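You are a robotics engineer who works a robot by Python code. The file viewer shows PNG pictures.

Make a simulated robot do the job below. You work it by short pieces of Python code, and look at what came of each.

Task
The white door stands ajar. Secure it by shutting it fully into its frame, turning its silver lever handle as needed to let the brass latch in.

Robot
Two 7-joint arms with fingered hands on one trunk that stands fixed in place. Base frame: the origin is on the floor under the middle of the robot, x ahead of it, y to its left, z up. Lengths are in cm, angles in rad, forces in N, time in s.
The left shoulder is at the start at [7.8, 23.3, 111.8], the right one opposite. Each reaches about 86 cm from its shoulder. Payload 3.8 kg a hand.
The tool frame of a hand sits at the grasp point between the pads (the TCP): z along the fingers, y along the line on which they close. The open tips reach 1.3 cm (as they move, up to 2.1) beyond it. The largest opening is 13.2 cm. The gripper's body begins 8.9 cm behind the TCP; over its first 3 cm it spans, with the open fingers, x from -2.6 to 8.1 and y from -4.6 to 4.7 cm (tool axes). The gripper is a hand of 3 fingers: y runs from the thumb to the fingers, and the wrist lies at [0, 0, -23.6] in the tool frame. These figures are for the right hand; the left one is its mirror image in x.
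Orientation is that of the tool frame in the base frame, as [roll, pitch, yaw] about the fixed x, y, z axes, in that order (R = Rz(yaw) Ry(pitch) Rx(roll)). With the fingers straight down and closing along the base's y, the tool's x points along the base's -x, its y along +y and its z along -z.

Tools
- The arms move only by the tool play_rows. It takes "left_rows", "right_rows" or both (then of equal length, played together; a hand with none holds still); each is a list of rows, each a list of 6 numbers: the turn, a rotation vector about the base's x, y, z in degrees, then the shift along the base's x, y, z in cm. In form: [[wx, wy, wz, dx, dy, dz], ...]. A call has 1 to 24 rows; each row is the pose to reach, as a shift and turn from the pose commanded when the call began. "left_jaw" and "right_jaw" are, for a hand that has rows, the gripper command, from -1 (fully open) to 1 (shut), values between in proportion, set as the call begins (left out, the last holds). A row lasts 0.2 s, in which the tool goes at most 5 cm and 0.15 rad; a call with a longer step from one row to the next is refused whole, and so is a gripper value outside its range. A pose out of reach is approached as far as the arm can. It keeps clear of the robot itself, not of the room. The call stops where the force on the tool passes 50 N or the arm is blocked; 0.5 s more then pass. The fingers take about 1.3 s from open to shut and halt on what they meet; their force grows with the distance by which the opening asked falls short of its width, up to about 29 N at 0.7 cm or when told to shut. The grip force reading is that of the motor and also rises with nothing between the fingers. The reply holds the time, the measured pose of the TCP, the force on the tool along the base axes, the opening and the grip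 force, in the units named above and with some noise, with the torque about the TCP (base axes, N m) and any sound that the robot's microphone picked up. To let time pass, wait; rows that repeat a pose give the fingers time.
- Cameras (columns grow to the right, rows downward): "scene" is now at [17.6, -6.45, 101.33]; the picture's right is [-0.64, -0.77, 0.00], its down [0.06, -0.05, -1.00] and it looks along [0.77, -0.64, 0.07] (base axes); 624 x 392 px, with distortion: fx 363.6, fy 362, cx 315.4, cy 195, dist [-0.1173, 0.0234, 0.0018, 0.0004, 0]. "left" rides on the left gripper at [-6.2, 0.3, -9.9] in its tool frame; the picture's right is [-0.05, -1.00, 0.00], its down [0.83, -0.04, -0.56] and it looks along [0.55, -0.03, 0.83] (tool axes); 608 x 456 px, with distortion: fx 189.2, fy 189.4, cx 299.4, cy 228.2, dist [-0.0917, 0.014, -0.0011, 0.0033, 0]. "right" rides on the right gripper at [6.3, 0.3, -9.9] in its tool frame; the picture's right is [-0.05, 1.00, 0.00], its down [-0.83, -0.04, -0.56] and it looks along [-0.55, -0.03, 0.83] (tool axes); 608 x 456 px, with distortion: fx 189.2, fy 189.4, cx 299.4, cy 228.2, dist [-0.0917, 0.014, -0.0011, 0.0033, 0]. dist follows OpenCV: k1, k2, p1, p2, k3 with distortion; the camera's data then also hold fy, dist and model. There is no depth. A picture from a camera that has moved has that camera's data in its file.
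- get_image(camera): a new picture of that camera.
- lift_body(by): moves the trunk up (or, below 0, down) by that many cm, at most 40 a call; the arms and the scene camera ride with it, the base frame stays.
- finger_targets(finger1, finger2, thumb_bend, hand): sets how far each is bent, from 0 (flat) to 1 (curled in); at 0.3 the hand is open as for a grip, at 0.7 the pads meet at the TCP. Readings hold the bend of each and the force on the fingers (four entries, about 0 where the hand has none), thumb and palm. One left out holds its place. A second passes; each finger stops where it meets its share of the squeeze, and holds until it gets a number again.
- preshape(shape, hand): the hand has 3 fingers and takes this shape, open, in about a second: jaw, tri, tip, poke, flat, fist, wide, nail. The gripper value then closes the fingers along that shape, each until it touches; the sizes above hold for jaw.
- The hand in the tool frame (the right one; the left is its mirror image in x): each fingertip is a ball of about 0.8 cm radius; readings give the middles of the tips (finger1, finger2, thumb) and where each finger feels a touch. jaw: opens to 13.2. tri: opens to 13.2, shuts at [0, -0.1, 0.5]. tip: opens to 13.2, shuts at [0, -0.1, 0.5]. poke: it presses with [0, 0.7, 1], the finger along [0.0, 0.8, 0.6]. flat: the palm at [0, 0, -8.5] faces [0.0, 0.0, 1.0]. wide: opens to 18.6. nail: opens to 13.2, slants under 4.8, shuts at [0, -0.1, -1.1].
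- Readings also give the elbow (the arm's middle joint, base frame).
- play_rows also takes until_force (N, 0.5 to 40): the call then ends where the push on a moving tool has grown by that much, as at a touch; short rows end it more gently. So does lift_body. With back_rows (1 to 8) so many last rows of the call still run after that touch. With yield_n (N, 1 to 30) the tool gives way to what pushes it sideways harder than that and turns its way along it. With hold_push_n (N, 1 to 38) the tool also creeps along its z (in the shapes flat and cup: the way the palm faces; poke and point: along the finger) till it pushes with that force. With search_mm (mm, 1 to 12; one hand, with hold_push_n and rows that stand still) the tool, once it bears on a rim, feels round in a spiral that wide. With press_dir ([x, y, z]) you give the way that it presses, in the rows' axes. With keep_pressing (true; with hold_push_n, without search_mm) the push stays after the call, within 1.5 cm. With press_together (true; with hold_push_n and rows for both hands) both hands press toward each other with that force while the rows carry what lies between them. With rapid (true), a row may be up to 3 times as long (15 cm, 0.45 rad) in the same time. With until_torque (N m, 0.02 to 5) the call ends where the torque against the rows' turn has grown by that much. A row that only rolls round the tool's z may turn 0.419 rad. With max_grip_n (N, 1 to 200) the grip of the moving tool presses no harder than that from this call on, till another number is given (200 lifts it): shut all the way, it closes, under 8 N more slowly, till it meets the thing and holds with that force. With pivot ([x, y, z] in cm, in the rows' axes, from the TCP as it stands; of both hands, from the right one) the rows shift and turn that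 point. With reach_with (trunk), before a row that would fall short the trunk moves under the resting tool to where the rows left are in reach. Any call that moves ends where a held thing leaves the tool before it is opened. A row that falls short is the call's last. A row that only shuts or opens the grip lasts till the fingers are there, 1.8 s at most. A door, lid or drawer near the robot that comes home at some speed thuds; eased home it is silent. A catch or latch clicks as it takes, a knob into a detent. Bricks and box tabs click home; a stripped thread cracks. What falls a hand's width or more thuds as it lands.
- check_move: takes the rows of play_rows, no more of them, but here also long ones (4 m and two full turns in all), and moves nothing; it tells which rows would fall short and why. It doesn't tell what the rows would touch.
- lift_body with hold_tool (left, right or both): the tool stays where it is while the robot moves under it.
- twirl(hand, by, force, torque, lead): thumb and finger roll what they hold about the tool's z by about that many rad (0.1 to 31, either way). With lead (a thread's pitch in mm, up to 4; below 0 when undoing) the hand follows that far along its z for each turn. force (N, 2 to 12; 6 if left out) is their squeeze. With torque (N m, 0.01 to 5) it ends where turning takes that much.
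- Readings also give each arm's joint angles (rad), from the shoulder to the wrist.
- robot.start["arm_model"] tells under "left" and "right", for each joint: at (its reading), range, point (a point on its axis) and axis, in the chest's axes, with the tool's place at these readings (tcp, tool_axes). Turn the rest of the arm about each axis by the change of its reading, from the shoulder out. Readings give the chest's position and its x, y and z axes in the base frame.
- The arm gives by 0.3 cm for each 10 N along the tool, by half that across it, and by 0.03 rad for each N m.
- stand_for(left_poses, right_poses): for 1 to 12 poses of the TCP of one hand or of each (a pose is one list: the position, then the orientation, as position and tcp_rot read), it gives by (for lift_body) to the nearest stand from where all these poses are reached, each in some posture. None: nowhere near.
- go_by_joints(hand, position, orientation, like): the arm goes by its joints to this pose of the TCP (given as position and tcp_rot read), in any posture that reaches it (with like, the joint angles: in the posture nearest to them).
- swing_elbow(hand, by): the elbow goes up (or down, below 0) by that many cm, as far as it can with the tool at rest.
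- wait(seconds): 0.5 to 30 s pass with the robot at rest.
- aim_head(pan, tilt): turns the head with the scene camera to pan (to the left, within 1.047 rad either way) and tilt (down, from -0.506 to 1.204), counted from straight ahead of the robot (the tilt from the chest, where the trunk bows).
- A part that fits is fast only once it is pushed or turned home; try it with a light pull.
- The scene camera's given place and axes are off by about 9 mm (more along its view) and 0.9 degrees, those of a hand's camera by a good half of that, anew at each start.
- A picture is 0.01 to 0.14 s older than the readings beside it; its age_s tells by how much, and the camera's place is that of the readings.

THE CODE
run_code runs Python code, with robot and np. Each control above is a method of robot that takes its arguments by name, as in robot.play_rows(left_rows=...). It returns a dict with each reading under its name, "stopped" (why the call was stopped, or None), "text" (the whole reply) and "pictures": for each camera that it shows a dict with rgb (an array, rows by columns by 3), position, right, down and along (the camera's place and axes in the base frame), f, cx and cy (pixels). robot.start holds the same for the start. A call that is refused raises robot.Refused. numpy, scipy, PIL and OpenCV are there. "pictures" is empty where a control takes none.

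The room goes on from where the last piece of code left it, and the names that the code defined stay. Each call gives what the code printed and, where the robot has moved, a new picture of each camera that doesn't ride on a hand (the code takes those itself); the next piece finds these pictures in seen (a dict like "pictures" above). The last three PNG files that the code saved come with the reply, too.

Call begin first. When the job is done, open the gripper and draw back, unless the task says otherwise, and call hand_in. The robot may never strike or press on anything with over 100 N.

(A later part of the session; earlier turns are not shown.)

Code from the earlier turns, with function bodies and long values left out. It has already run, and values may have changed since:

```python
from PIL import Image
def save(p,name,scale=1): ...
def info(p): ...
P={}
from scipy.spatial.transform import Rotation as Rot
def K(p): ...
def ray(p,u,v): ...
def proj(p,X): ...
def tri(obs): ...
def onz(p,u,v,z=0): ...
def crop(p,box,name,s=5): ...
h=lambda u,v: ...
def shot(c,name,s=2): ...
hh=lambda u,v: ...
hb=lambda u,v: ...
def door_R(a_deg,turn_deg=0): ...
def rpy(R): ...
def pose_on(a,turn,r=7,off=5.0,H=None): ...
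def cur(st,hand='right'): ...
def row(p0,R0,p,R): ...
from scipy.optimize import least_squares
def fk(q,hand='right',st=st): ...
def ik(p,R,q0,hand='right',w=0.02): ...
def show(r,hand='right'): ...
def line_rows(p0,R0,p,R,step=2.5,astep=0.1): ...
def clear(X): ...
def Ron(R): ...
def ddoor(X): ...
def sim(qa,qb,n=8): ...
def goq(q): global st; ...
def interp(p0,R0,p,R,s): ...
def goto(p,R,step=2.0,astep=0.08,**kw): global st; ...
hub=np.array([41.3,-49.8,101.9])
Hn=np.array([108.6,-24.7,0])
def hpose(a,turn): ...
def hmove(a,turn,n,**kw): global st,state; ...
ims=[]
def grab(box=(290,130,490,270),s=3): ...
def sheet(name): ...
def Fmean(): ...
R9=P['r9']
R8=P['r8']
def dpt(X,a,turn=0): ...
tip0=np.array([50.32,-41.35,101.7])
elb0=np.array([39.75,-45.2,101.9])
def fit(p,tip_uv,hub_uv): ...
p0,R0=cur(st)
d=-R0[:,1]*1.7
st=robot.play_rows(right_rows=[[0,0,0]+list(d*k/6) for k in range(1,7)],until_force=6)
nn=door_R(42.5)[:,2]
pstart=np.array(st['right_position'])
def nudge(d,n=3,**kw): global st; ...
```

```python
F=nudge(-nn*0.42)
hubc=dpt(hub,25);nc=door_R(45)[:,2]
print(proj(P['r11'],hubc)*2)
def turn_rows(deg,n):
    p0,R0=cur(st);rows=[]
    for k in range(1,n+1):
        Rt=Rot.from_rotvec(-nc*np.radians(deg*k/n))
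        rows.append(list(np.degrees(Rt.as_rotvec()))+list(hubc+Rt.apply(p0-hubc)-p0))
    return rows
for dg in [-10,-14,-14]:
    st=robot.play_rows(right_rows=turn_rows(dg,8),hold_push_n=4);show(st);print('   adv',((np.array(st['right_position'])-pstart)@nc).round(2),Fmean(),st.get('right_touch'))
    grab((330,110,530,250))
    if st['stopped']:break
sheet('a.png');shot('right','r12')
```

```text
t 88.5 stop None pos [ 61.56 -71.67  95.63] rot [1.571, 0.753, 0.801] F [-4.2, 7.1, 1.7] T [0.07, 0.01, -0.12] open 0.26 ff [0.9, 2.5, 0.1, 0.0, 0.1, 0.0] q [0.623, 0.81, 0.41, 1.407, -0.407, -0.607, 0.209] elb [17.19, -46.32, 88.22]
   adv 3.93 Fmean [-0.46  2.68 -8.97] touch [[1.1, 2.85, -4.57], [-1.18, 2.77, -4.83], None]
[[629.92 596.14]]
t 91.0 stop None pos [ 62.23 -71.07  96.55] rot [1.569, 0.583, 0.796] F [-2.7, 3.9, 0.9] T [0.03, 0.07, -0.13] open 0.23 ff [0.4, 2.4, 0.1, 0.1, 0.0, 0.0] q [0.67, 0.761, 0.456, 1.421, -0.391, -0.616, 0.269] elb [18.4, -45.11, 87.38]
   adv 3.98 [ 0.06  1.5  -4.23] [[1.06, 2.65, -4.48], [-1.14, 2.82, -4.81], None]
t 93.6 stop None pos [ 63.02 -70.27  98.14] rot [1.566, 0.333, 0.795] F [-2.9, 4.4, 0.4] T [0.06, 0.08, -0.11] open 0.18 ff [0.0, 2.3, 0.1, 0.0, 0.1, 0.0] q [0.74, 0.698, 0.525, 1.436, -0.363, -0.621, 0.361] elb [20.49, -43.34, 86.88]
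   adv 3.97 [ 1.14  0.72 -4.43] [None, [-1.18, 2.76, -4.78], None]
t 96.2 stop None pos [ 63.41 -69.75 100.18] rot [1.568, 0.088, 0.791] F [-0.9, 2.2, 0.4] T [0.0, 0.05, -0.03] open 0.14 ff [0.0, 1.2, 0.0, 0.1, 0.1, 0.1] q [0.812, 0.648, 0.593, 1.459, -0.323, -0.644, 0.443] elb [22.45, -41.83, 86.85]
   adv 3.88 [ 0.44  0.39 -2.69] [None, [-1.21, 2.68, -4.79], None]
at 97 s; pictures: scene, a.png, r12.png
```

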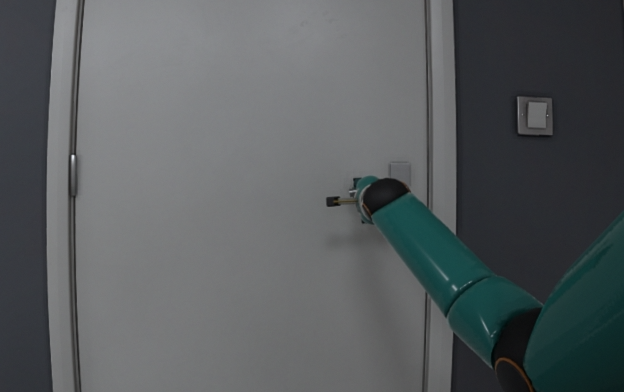

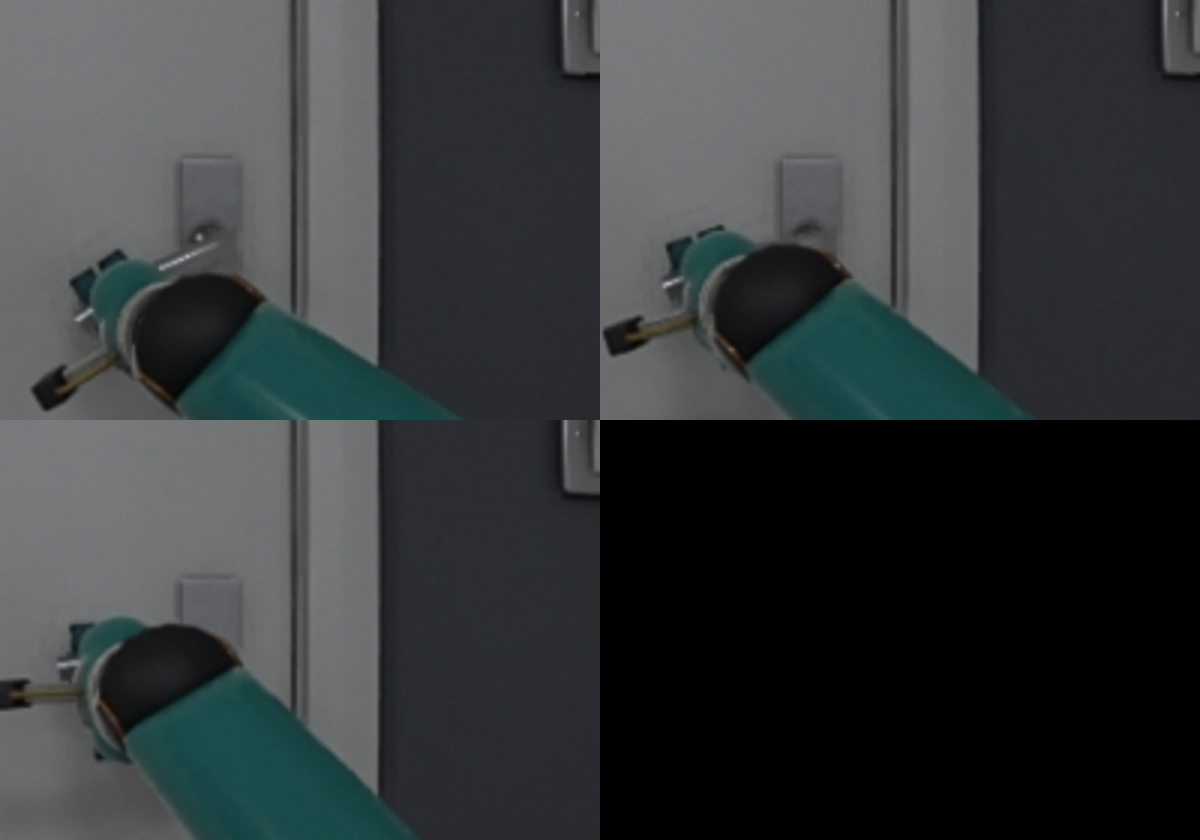

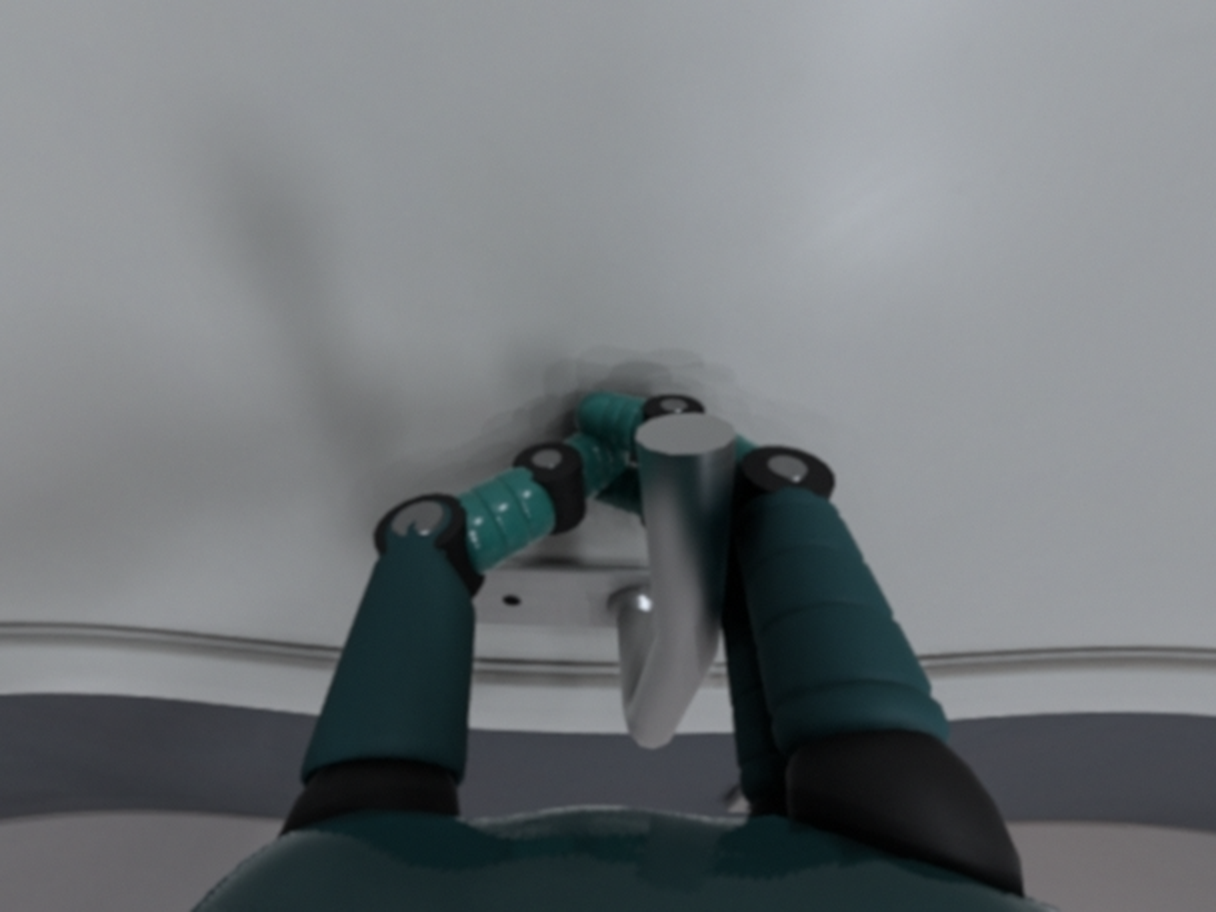

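```python
st=robot.play_rows(right_rows=[[0,0,0,0,0,1.8*k/6] for k in range(1,7)],hold_push_n=3);show(st);print(Fmean(),st.get('right_touch'))
F=nudge(-nc*1.0,4)
shot('right','r13')
print(st['right_fingertips'])
```

```text
t 98.5 stop None pos [ 63.54 -69.81 101.85] rot [1.568, 0.088, 0.791] F [-2.9, 1.8, -0.7] T [0.04, -0.02, -0.02] open 0.14 ff [0.0, 0.0, 0.1, 0.0, 0.0, 0.0] q [0.824, 0.674, 0.588, 1.475, -0.291, -0.682, 0.424] elb [22.82, -42.27, 87.57]
  !! heard: thud
[-0.14 -1.32 -2.8 ] None
t 99.8 stop stopped in row 3 (right hand): the held thing left the tool; the commanded pose is now the measured one pos [ 63.33 -69.64 101.87] rot [1.563, 0.089, 0.793] F [-0.1, -0.6, 0.0] T [0.01, 0.01, 0.0] open 0.09 ff [0.0, 0.0, 0.0, 0.0, 0.0, 0.0] q [0.82, 0.672, 0.588, 1.487, -0.291, -0.688, 0.424] elb [22.5, -42.11, 87.55]
   adv 3.63 Fmean [-0.02 -0.01  0.27] touch None
[[1.26, 0.04, 0.19], [-1.16, 0.14, 0.13], [-0.01, 0.06, -0.15]]
at 100 s; pictures: scene, r13.png
```

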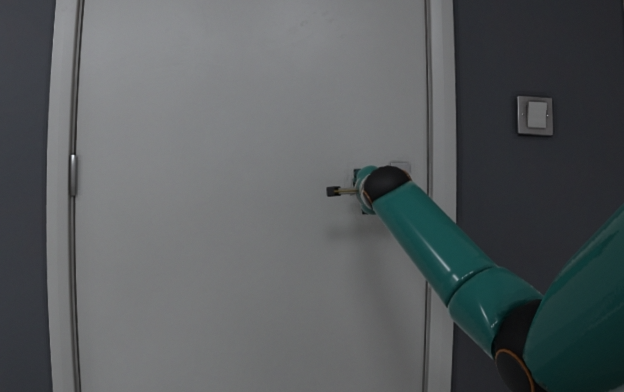

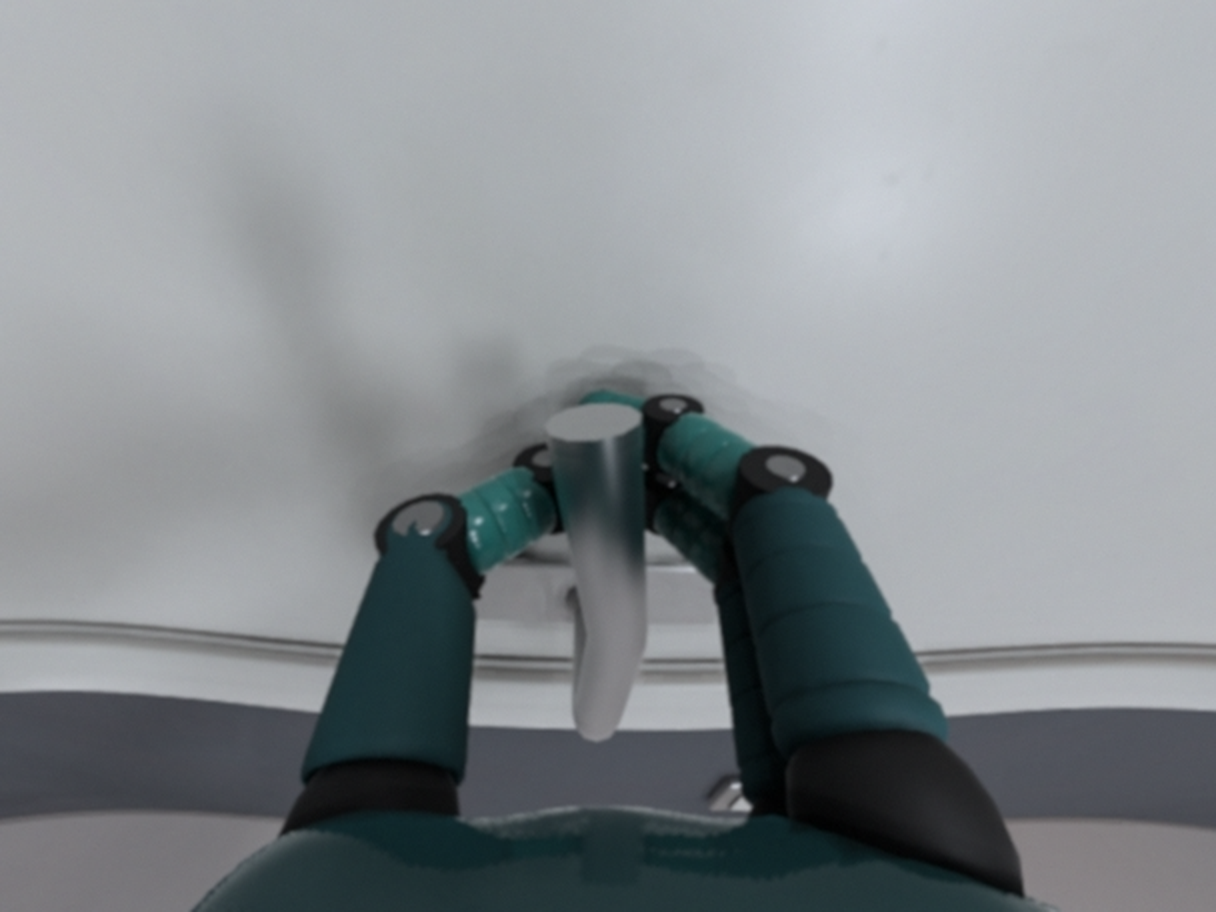

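```python
sA=shot('scene','s13')
for k in range(14):
    F=nudge(-nc*(0.5 if k<3 else 0.25),2)
    adv=(np.array(st['right_position'])-pstart)@nn
    if F[2]>4 or np.linalg.norm(F)>8 or adv<-0.6:break
shot('right','r14');sB=shot('scene','s14')
ims.clear()
for p in [sA,sB]:
    im=Image.fromarray(p['rgb']).crop((370,110,470,210));ims.append(im.resize((600,600),Image.BICUBIC))
sheet('a.png')
```

```text
t 101.0 stop None pos [ 62.89 -69.28 101.87] rot [1.564, 0.09, 0.793] F [0.7, 0.5, -0.7] T [-0.02, 0.02, -0.03] open 0.07 ff [0.1, 0.1, 0.0, 0.0, 0.0, 0.0] q [0.808, 0.663, 0.59, 1.511, -0.291, -0.698, 0.422] elb [22.6, -42.01, 87.0]
   adv 3.07 Fmean [ 0.03 -0.24  0.58] touch None
t 102.6 stop None pos [ 62.64 -68.89 102.03] rot [1.565, 0.09, 0.794] F [0.4, 0.1, 0.4] T [0.01, -0.01, 0.0] open 0.07 ff [0.1, 0.0, 0.0, 0.1, 0.0, 0.0] q [0.798, 0.656, 0.59, 1.538, -0.29, -0.714, 0.421] elb [21.98, -41.9, 86.75]
   adv 2.61 Fmean [-0.15 -0.11 -0.16] touch None
t 104.0 stop None pos [ 62.23 -68.64 101.84] rot [1.565, 0.09, 0.794] F [-0.3, 0.7, 0.3] T [-0.01, -0.01, 0.01] open 0.07 ff [0.1, 0.0, 0.1, 0.1, 0.1, 0.0] q [0.785, 0.649, 0.592, 1.562, -0.29, -0.724, 0.419] elb [21.7, -41.99, 86.59]
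   adv 2.15 Fmean [ 0.07 -0.15  0.27] touch None
t 105.2 stop None pos [ 62.01 -68.47 101.81] rot [1.565, 0.09, 0.794] F [0.7, -0.8, 0.0] T [0.0, 0.01, -0.01] open 0.07 ff [0.0, 0.0, 0.1, 0.1, 0.0, 0.0] q [0.782, 0.646, 0.592, 1.571, -0.29, -0.73, 0.419] elb [21.37, -41.59, 86.64]
   adv 1.88 Fmean [ 0.34  0.07 -0.45] touch None
t 106.4 stop None pos [ 61.91 -68.26 101.79] rot [1.565, 0.09, 0.794] F [-0.5, -0.3, 0.1] T [-0.01, 0.0, -0.01] open 0.07 ff [0.1, 0.1, 0.0, 0.0, 0.2, 0.0] q [0.778, 0.641, 0.592, 1.58, -0.291, -0.733, 0.419] elb [21.37, -41.47, 86.2]
   adv 1.66 Fmean [-0.02 -0.66  0.23] touch None
t 107.7 stop None pos [ 61.74 -68.08 101.78] rot [1.565, 0.09, 0.794] F [0.3, -0.2, -1.7] T [0.0, -0.06, 0.01] open 0.0 ff [0.0, 0.0, 0.0, 0.1, 1.1, 0.1] q [0.773, 0.639, 0.593, 1.593, -0.29, -0.74, 0.417] elb [21.14, -41.5, 86.27]
   adv 1.41 Fmean [ 0.2  -1.08  0.33] touch [None, None, [0.14, -0.51, -1.92]]
t 108.8 stop None pos [ 61.66 -67.98 101.73] rot [1.565, 0.09, 0.794] F [1.1, -2.0, -1.5] T [0.01, -0.02, 0.0] open 0.0 ff [0.0, 0.0, 0.0, 0.0, 1.2, 0.0] q [0.77, 0.635, 0.593, 1.602, -0.29, -0.744, 0.417] elb [21.32, -41.57, 86.32]
   adv 1.28 Fmean [-0.19 -1.37  1.47] touch [None, None, [0.03, -0.5, -1.83]]
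t 110.2 stop None pos [ 61.42 -67.82 101.78] rot [1.565, 0.089, 0.791] F [3.2, -4.3, 0.7] T [-0.03, -0.05, 0.0] open 0.0 ff [0.1, 0.0, 0.1, 0.1, 0.1, 0.0] q [0.763, 0.63, 0.595, 1.616, -0.29, -0.75, 0.415] elb [20.95, -41.4, 85.75]
   adv 1.0 Fmean [-0.22  0.19  4.26] touch None
at 111 s; pictures: scene, r14.png, s14.png, a.png
```

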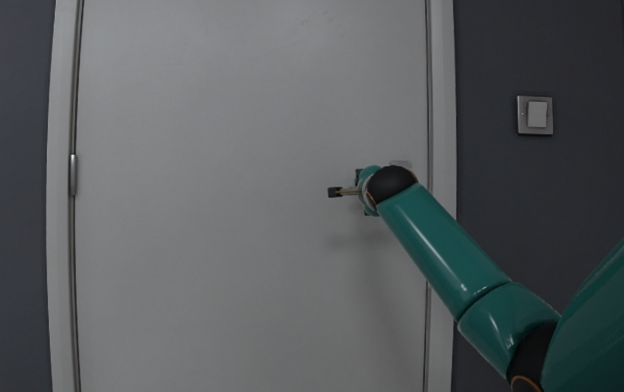

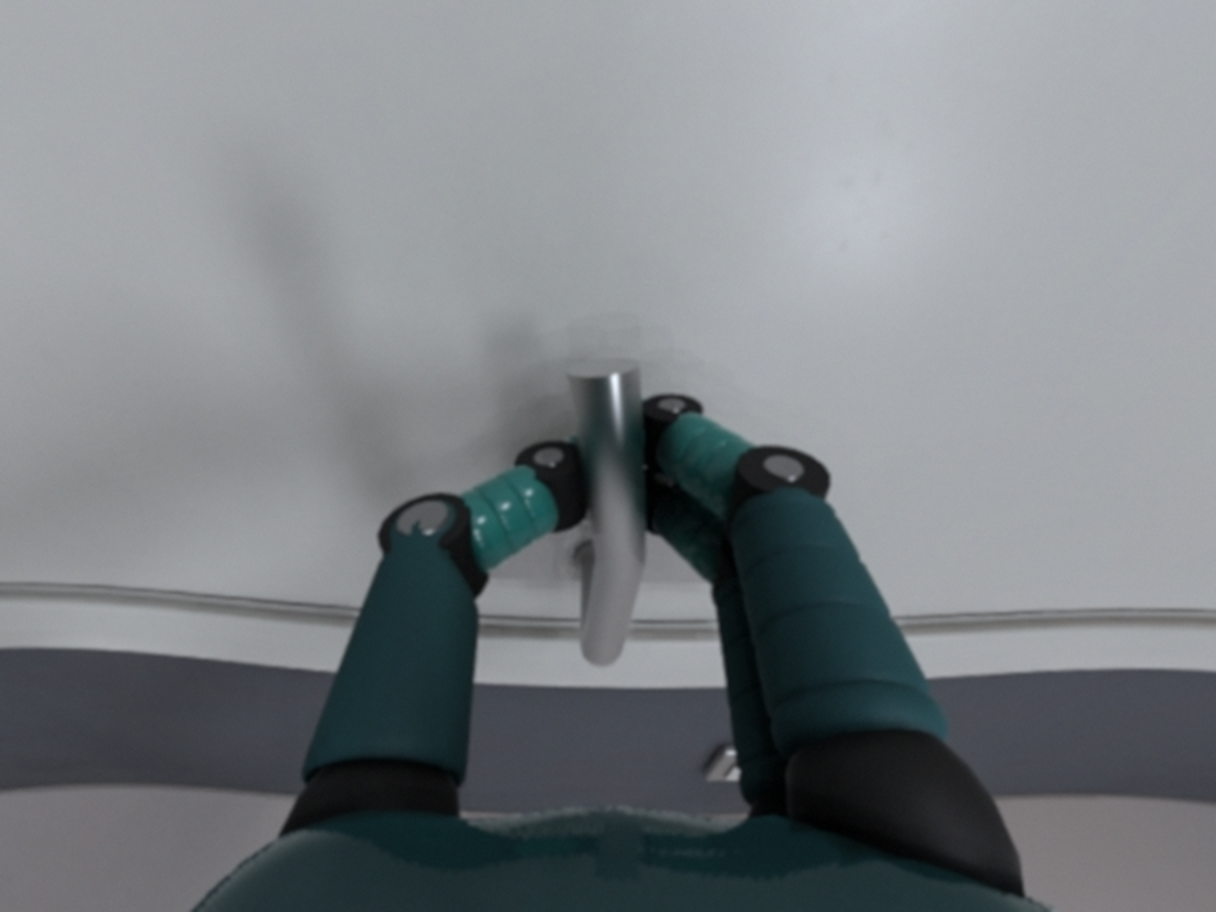

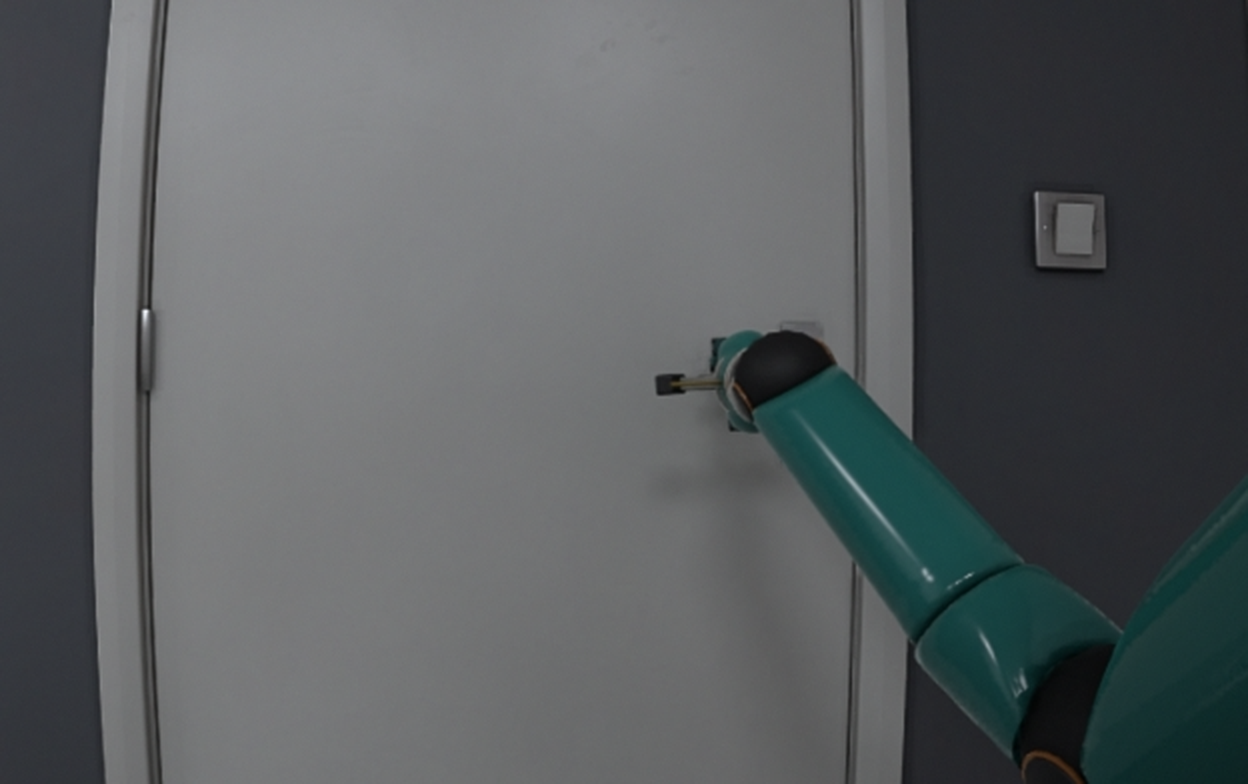

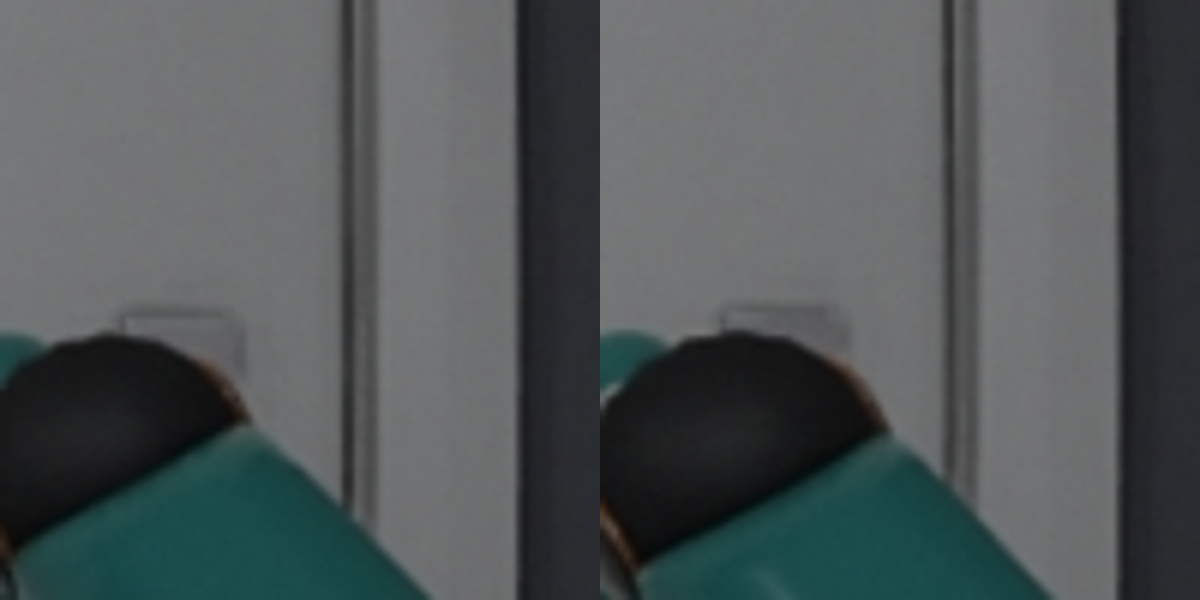

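```python
F=nudge(-nc*0.2,2)
F=nudge(nc*2.3,8)
for k in range(8):
    F=nudge(nc*0.2,2)
    if F[2]<-3:break
crop(shot('scene','s15'),(370,110,470,210),'a.png',6)
```

```text
t 111.2 stop None pos [ 61.33 -67.82 101.62] rot [1.565, 0.089, 0.791] F [4.3, -4.5, -0.5] T [-0.03, 0.01, -0.01] open 0.0 ff [0.1, 0.1, 0.1, 0.0, 0.1, 0.1] q [0.761, 0.628, 0.595, 1.621, -0.29, -0.754, 0.415] elb [20.95, -41.72, 85.89]
   adv 0.94 Fmean [ 0.49 -0.    6.37] touch None
t 113.6 stop None pos [ 62.74 -69.21 101.77] rot [1.563, 0.091, 0.793] F [-1.6, 0.1, 0.0] T [0.0, 0.02, -0.02] open 0.0 ff [0.1, 0.0, 0.0, 0.1, 0.0, 0.0] q [0.803, 0.661, 0.593, 1.522, -0.288, -0.703, 0.417] elb [21.73, -42.02, 87.14]
   adv 2.92 Fmean [ 0.17 -0.04  0.16] touch None
t 114.7 stop None pos [ 62.94 -69.44 101.68] rot [1.566, 0.089, 0.793] F [0.2, -0.5, -0.3] T [0.02, -0.01, -0.02] open 0.0 ff [0.1, 0.0, 0.0, 0.0, 0.0, 0.0] q [0.81, 0.661, 0.592, 1.511, -0.29, -0.698, 0.419] elb [22.17, -42.31, 87.16]
   adv 3.22 Fmean [-0.16  0.33 -0.2 ] touch None
t 115.9 stop None pos [ 63.05 -69.6  101.83] rot [1.563, 0.09, 0.794] F [0.4, 0.0, -0.2] T [-0.02, -0.01, 0.0] open 0.0 ff [0.1, 0.0, 0.1, 0.1, 0.0, 0.1] q [0.813, 0.667, 0.592, 1.499, -0.288, -0.691, 0.419] elb [22.55, -42.37, 87.39]
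   adv 3.41 Fmean [ 0.46 -0.29 -0.12] touch None
t 117.1 stop None pos [ 63.16 -69.71 101.89] rot [1.563, 0.09, 0.794] F [0.3, 0.1, 0.0] T [-0.03, -0.03, 0.0] open 0.0 ff [0.0, 0.0, 0.0, 0.0, 0.0, 0.0] q [0.819, 0.67, 0.592, 1.489, -0.29, -0.686, 0.419] elb [22.46, -42.1, 87.5]
   adv 3.57 Fmean [-0.67 -0.09 -0.16] touch None
t 118.2 stop None pos [ 63.33 -69.73 101.94] rot [1.563, 0.09, 0.794] F [-1.9, 2.3, -0.9] T [-0.01, 0.02, 0.0] open 0.0 ff [0.0, 0.1, 0.0, 0.0, 0.0, 0.1] q [0.822, 0.67, 0.59, 1.484, -0.29, -0.684, 0.419] elb [22.56, -42.3, 87.33]
   adv 3.7 Fmean [-0.05  0.12 -2.24] touch None
t 119.3 stop None pos [ 63.34 -69.74 101.96] rot [1.563, 0.09, 0.794] F [-2.3, 3.7, 0.6] T [0.02, -0.02, 0.07] open 0.0 ff [0.0, 0.0, 0.1, 0.0, 0.0, 0.1] q [0.822, 0.67, 0.59, 1.48, -0.29, -0.681, 0.419] elb [22.56, -42.3, 87.33]
   adv 3.71 Fmean [ 0.96  0.58 -4.58] touch None
at 120 s; pictures: scene, s15.png, a.png
```

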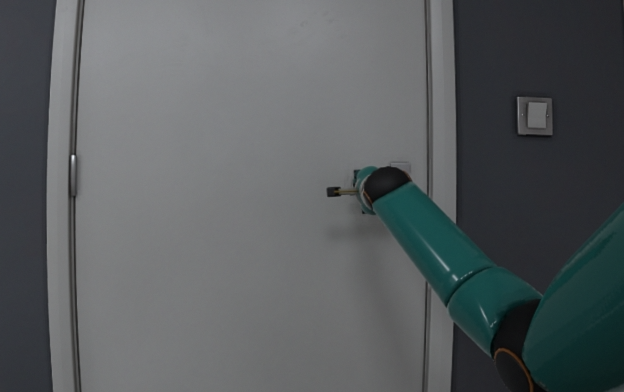

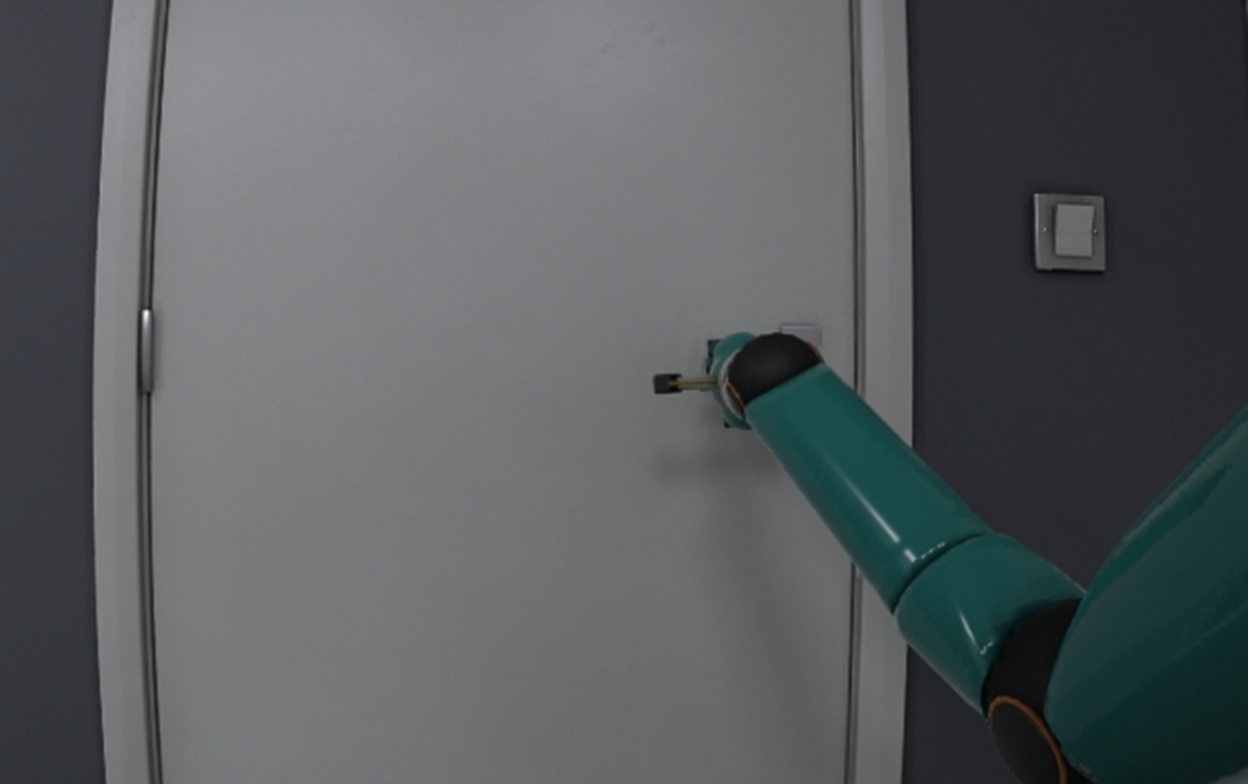

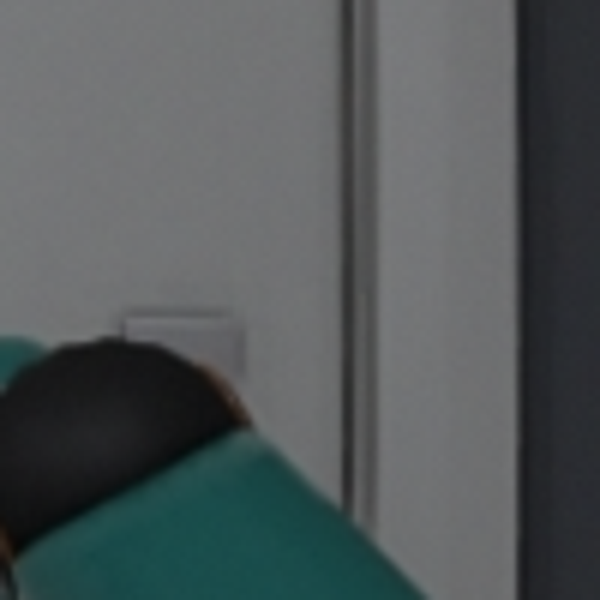

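```python
F=nudge(nc*0.2,2)
p_door=np.array(st['right_position'])
for k in range(4):
    rem=1.7-(p_door-np.array(st['right_position']))@nc
    if rem<0.35:break
    F=nudge(-nc*rem,6)
st=robot.play_rows(right_rows=[[0]*6]*8,right_jaw=-1.0);show(st)
shot('right','r16')
assert st['right_opening']>10
p0,R0=cur(st)
goto(p0-nc*14,R0,step=1.0,until_force=6)
shot('right','r17')
```

```text
t 120.4 stop None pos [ 63.35 -69.75 101.97] rot [1.561, 0.09, 0.794] F [-9.2, 9.6, -0.1] T [0.07, 0.02, -0.04] open 0.0 ff [0.1, 0.0, 0.1, 0.0, 0.1, 0.0] q [0.824, 0.672, 0.592, 1.475, -0.29, -0.677, 0.419] elb [22.89, -42.12, 87.33]
   adv 3.73 Fmean [  0.79   0.42 -11.93] touch None
t 122.4 stop None pos [ 62.46 -68.82 101.77] rot [1.563, 0.09, 0.794] F [0.6, 0.6, 0.4] T [0.01, -0.02, 0.01] open 0.0 ff [0.0, 0.0, 0.1, 0.0, 0.0, 0.0] q [0.796, 0.651, 0.593, 1.545, -0.29, -0.716, 0.415] elb [21.77, -41.92, 87.06]
   adv 2.44 Fmean [ 0.59  0.15 -0.01] touch None
t 124.4 stop None pos [ 62.27 -68.51 101.76] rot [1.566, 0.088, 0.795] F [-0.1, 0.1, 0.4] T [-0.03, 0.0, 0.03] open 0.0 ff [0.0, 0.0, 0.0, 0.0, 0.0, 0.0] q [0.787, 0.644, 0.595, 1.562, -0.29, -0.723, 0.414] elb [21.59, -41.77, 86.59]
   adv 2.08 Fmean [-0.15  0.15 -0.23] touch None
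t 127.3 stop None pos [ 62.27 -68.52 101.78] rot [1.564, 0.089, 0.793] F [0.1, 0.5, 0.2] T [0.03, -0.01, 0.02] open 13.19 ff [0.1, 0.0, 0.0, 0.0, 0.0, 0.0] q [0.787, 0.644, 0.595, 1.562, -0.29, -0.723, 0.414] elb [21.59, -41.77, 86.59]
t 133.2 stop None pos [ 52.24 -58.59 101.8 ] rot [1.567, 0.091, 0.795] F [0.7, -0.2, 0.6] T [0.03, 0.0, 0.01] open 13.19 ff [0.1, 0.1, 0.1, 0.0, 0.0, 0.0] q [0.555, 0.45, 0.571, 2.14, -0.328, -1.012, 0.384] elb [14.31, -37.73, 80.94]
at 133 s; pictures: scene, r16.png, r17.png
```

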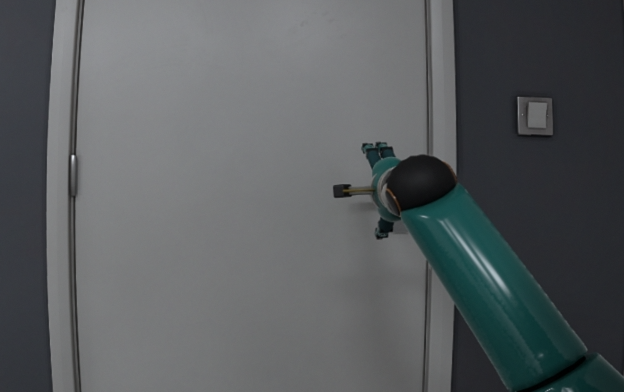

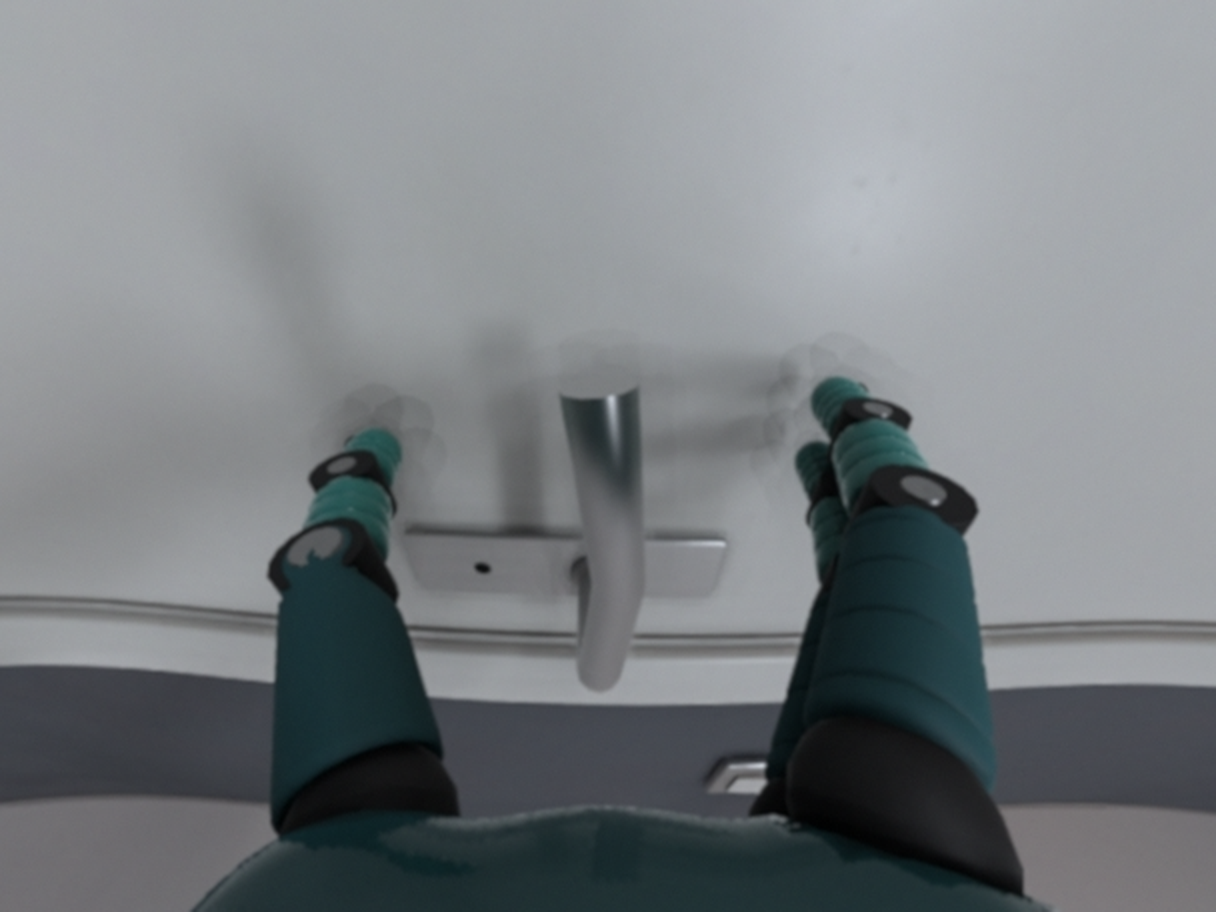

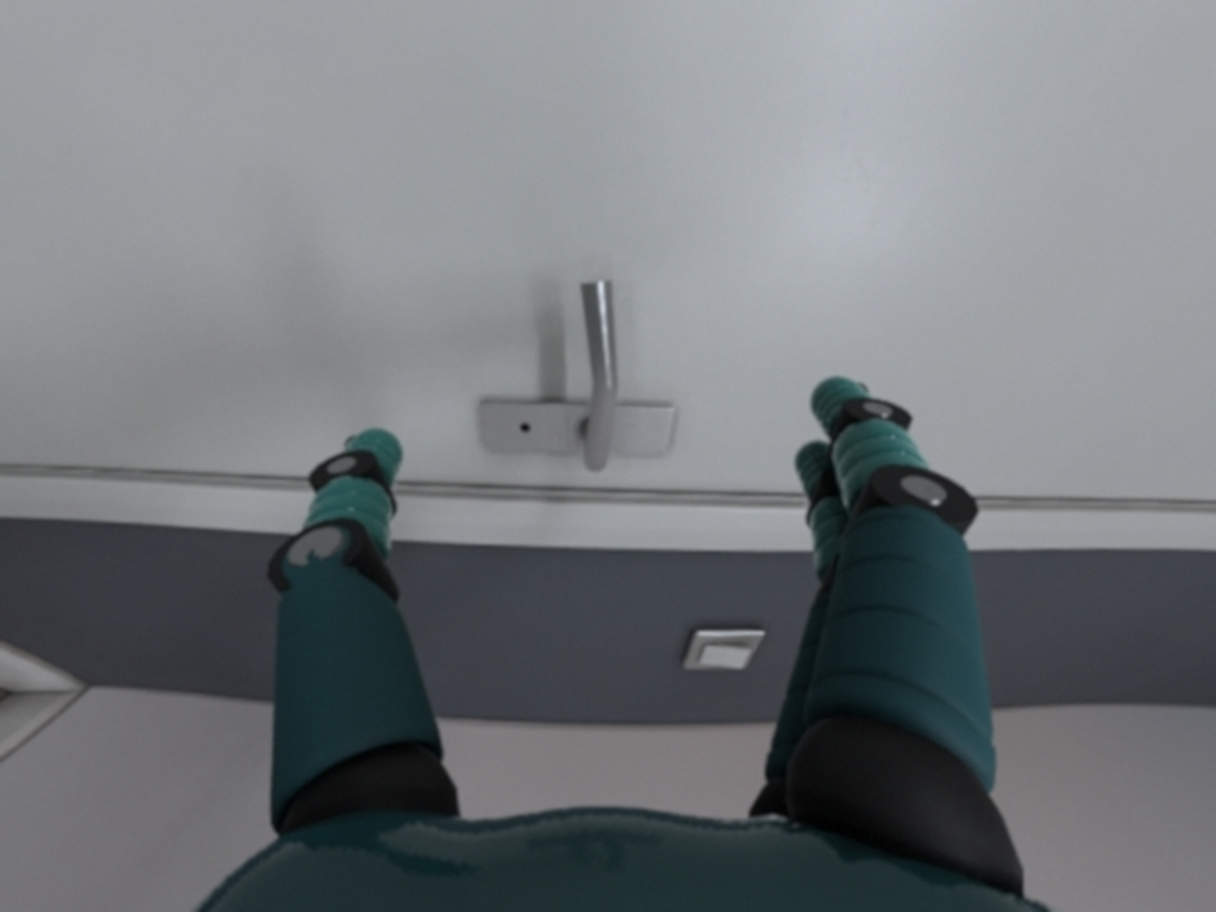

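```python
p0,R0=cur(st)
pt=np.array([52,-36,96.]);Rt=door_R(45,3)
print(robot.check_move(right_rows=line_rows(p0,R0,pt,Rt))['text'])
goto(pt,Rt,step=1.5)
st=robot.wait(seconds=3);show(st)
p=shot('scene','s18');crop(p,(330,110,560,270),'a.png',5)
```

```text
every row is in reach
right fingertips at the last pose, as now bent (base frame): [[53.5, -35.3, 103.4], [51.8, -37.0, 103.5], [52.1, -36.7, 88.4]]
t 136.9 stop None pos [ 52.29 -36.02  95.95] rot [1.568, 0.052, 0.783] F [-0.5, -0.1, 0.8] T [-0.01, 0.02, 0.03] open 13.19 ff [0.0, 0.0, 0.0, 0.0, 0.0, 0.0] q [0.546, -0.099, 0.061, 2.238, -1.134, -1.021, 0.583] elb [12.14, -19.21, 77.6]
t 139.9 stop None pos [ 52.29 -36.04  95.96] rot [1.568, 0.052, 0.783] F [0.6, -0.8, 0.0] T [-0.03, -0.01, 0.0] open 13.19 ff [0.0, 0.0, 0.0, 0.0, 0.0, 0.1] q [0.545, -0.099, 0.061, 2.238, -1.133, -1.021, 0.581] elb [12.14, -19.59, 77.63]
at 140 s; pictures: scene, s18.png, a.png
```

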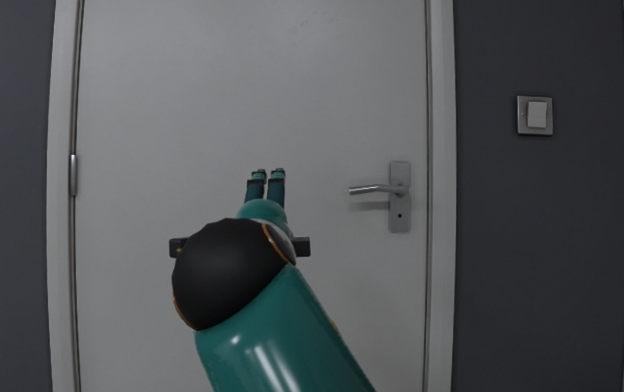

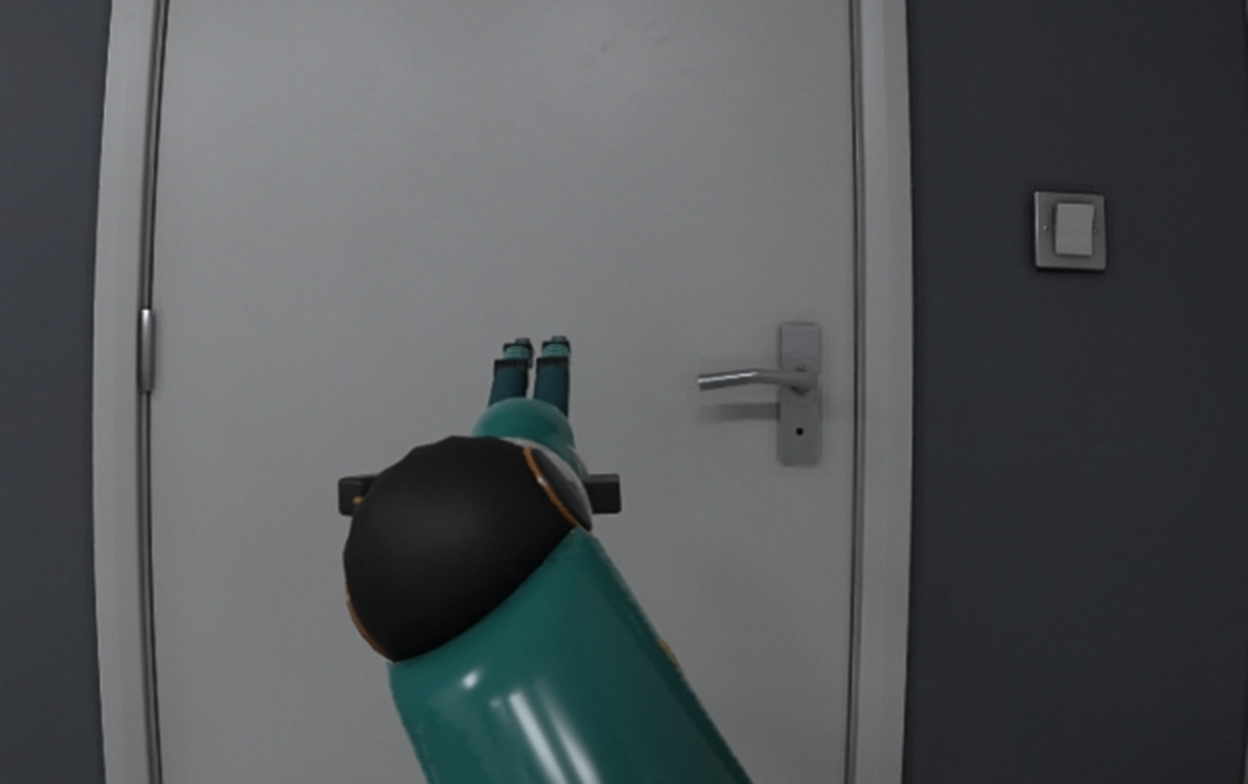

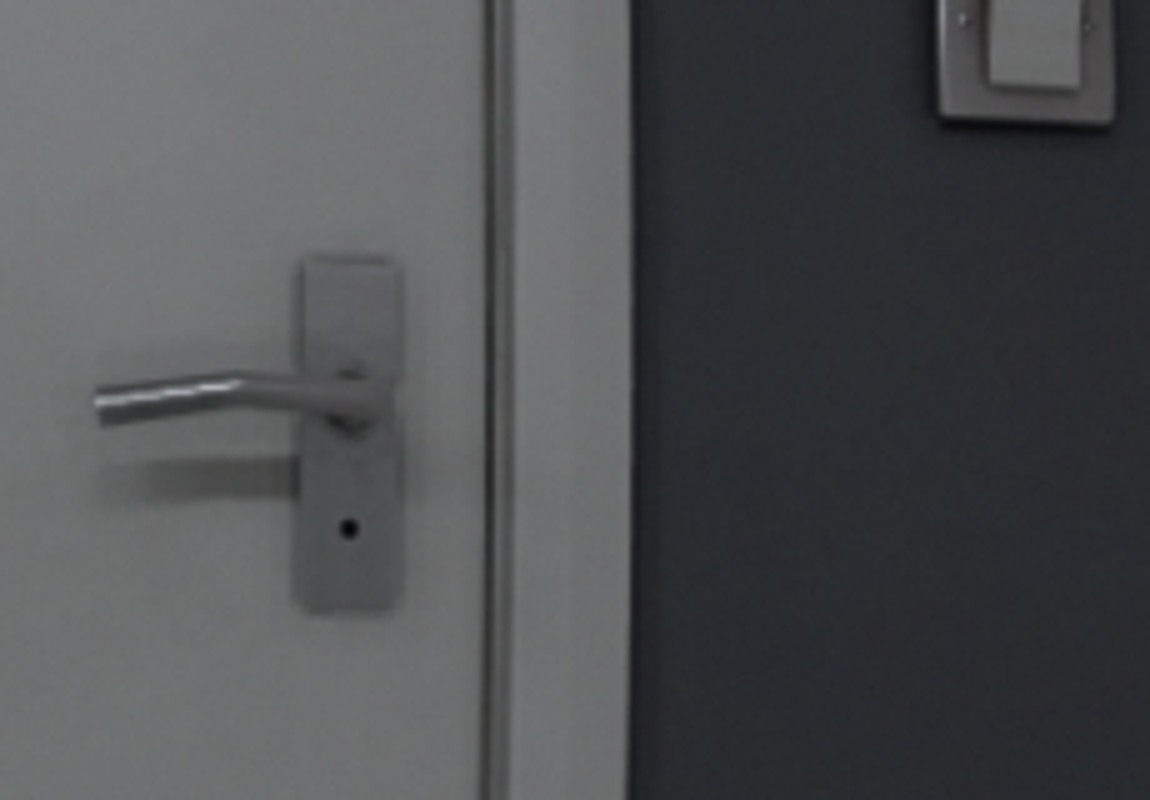

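Request:
hand_in()

```text
Handed in.
```

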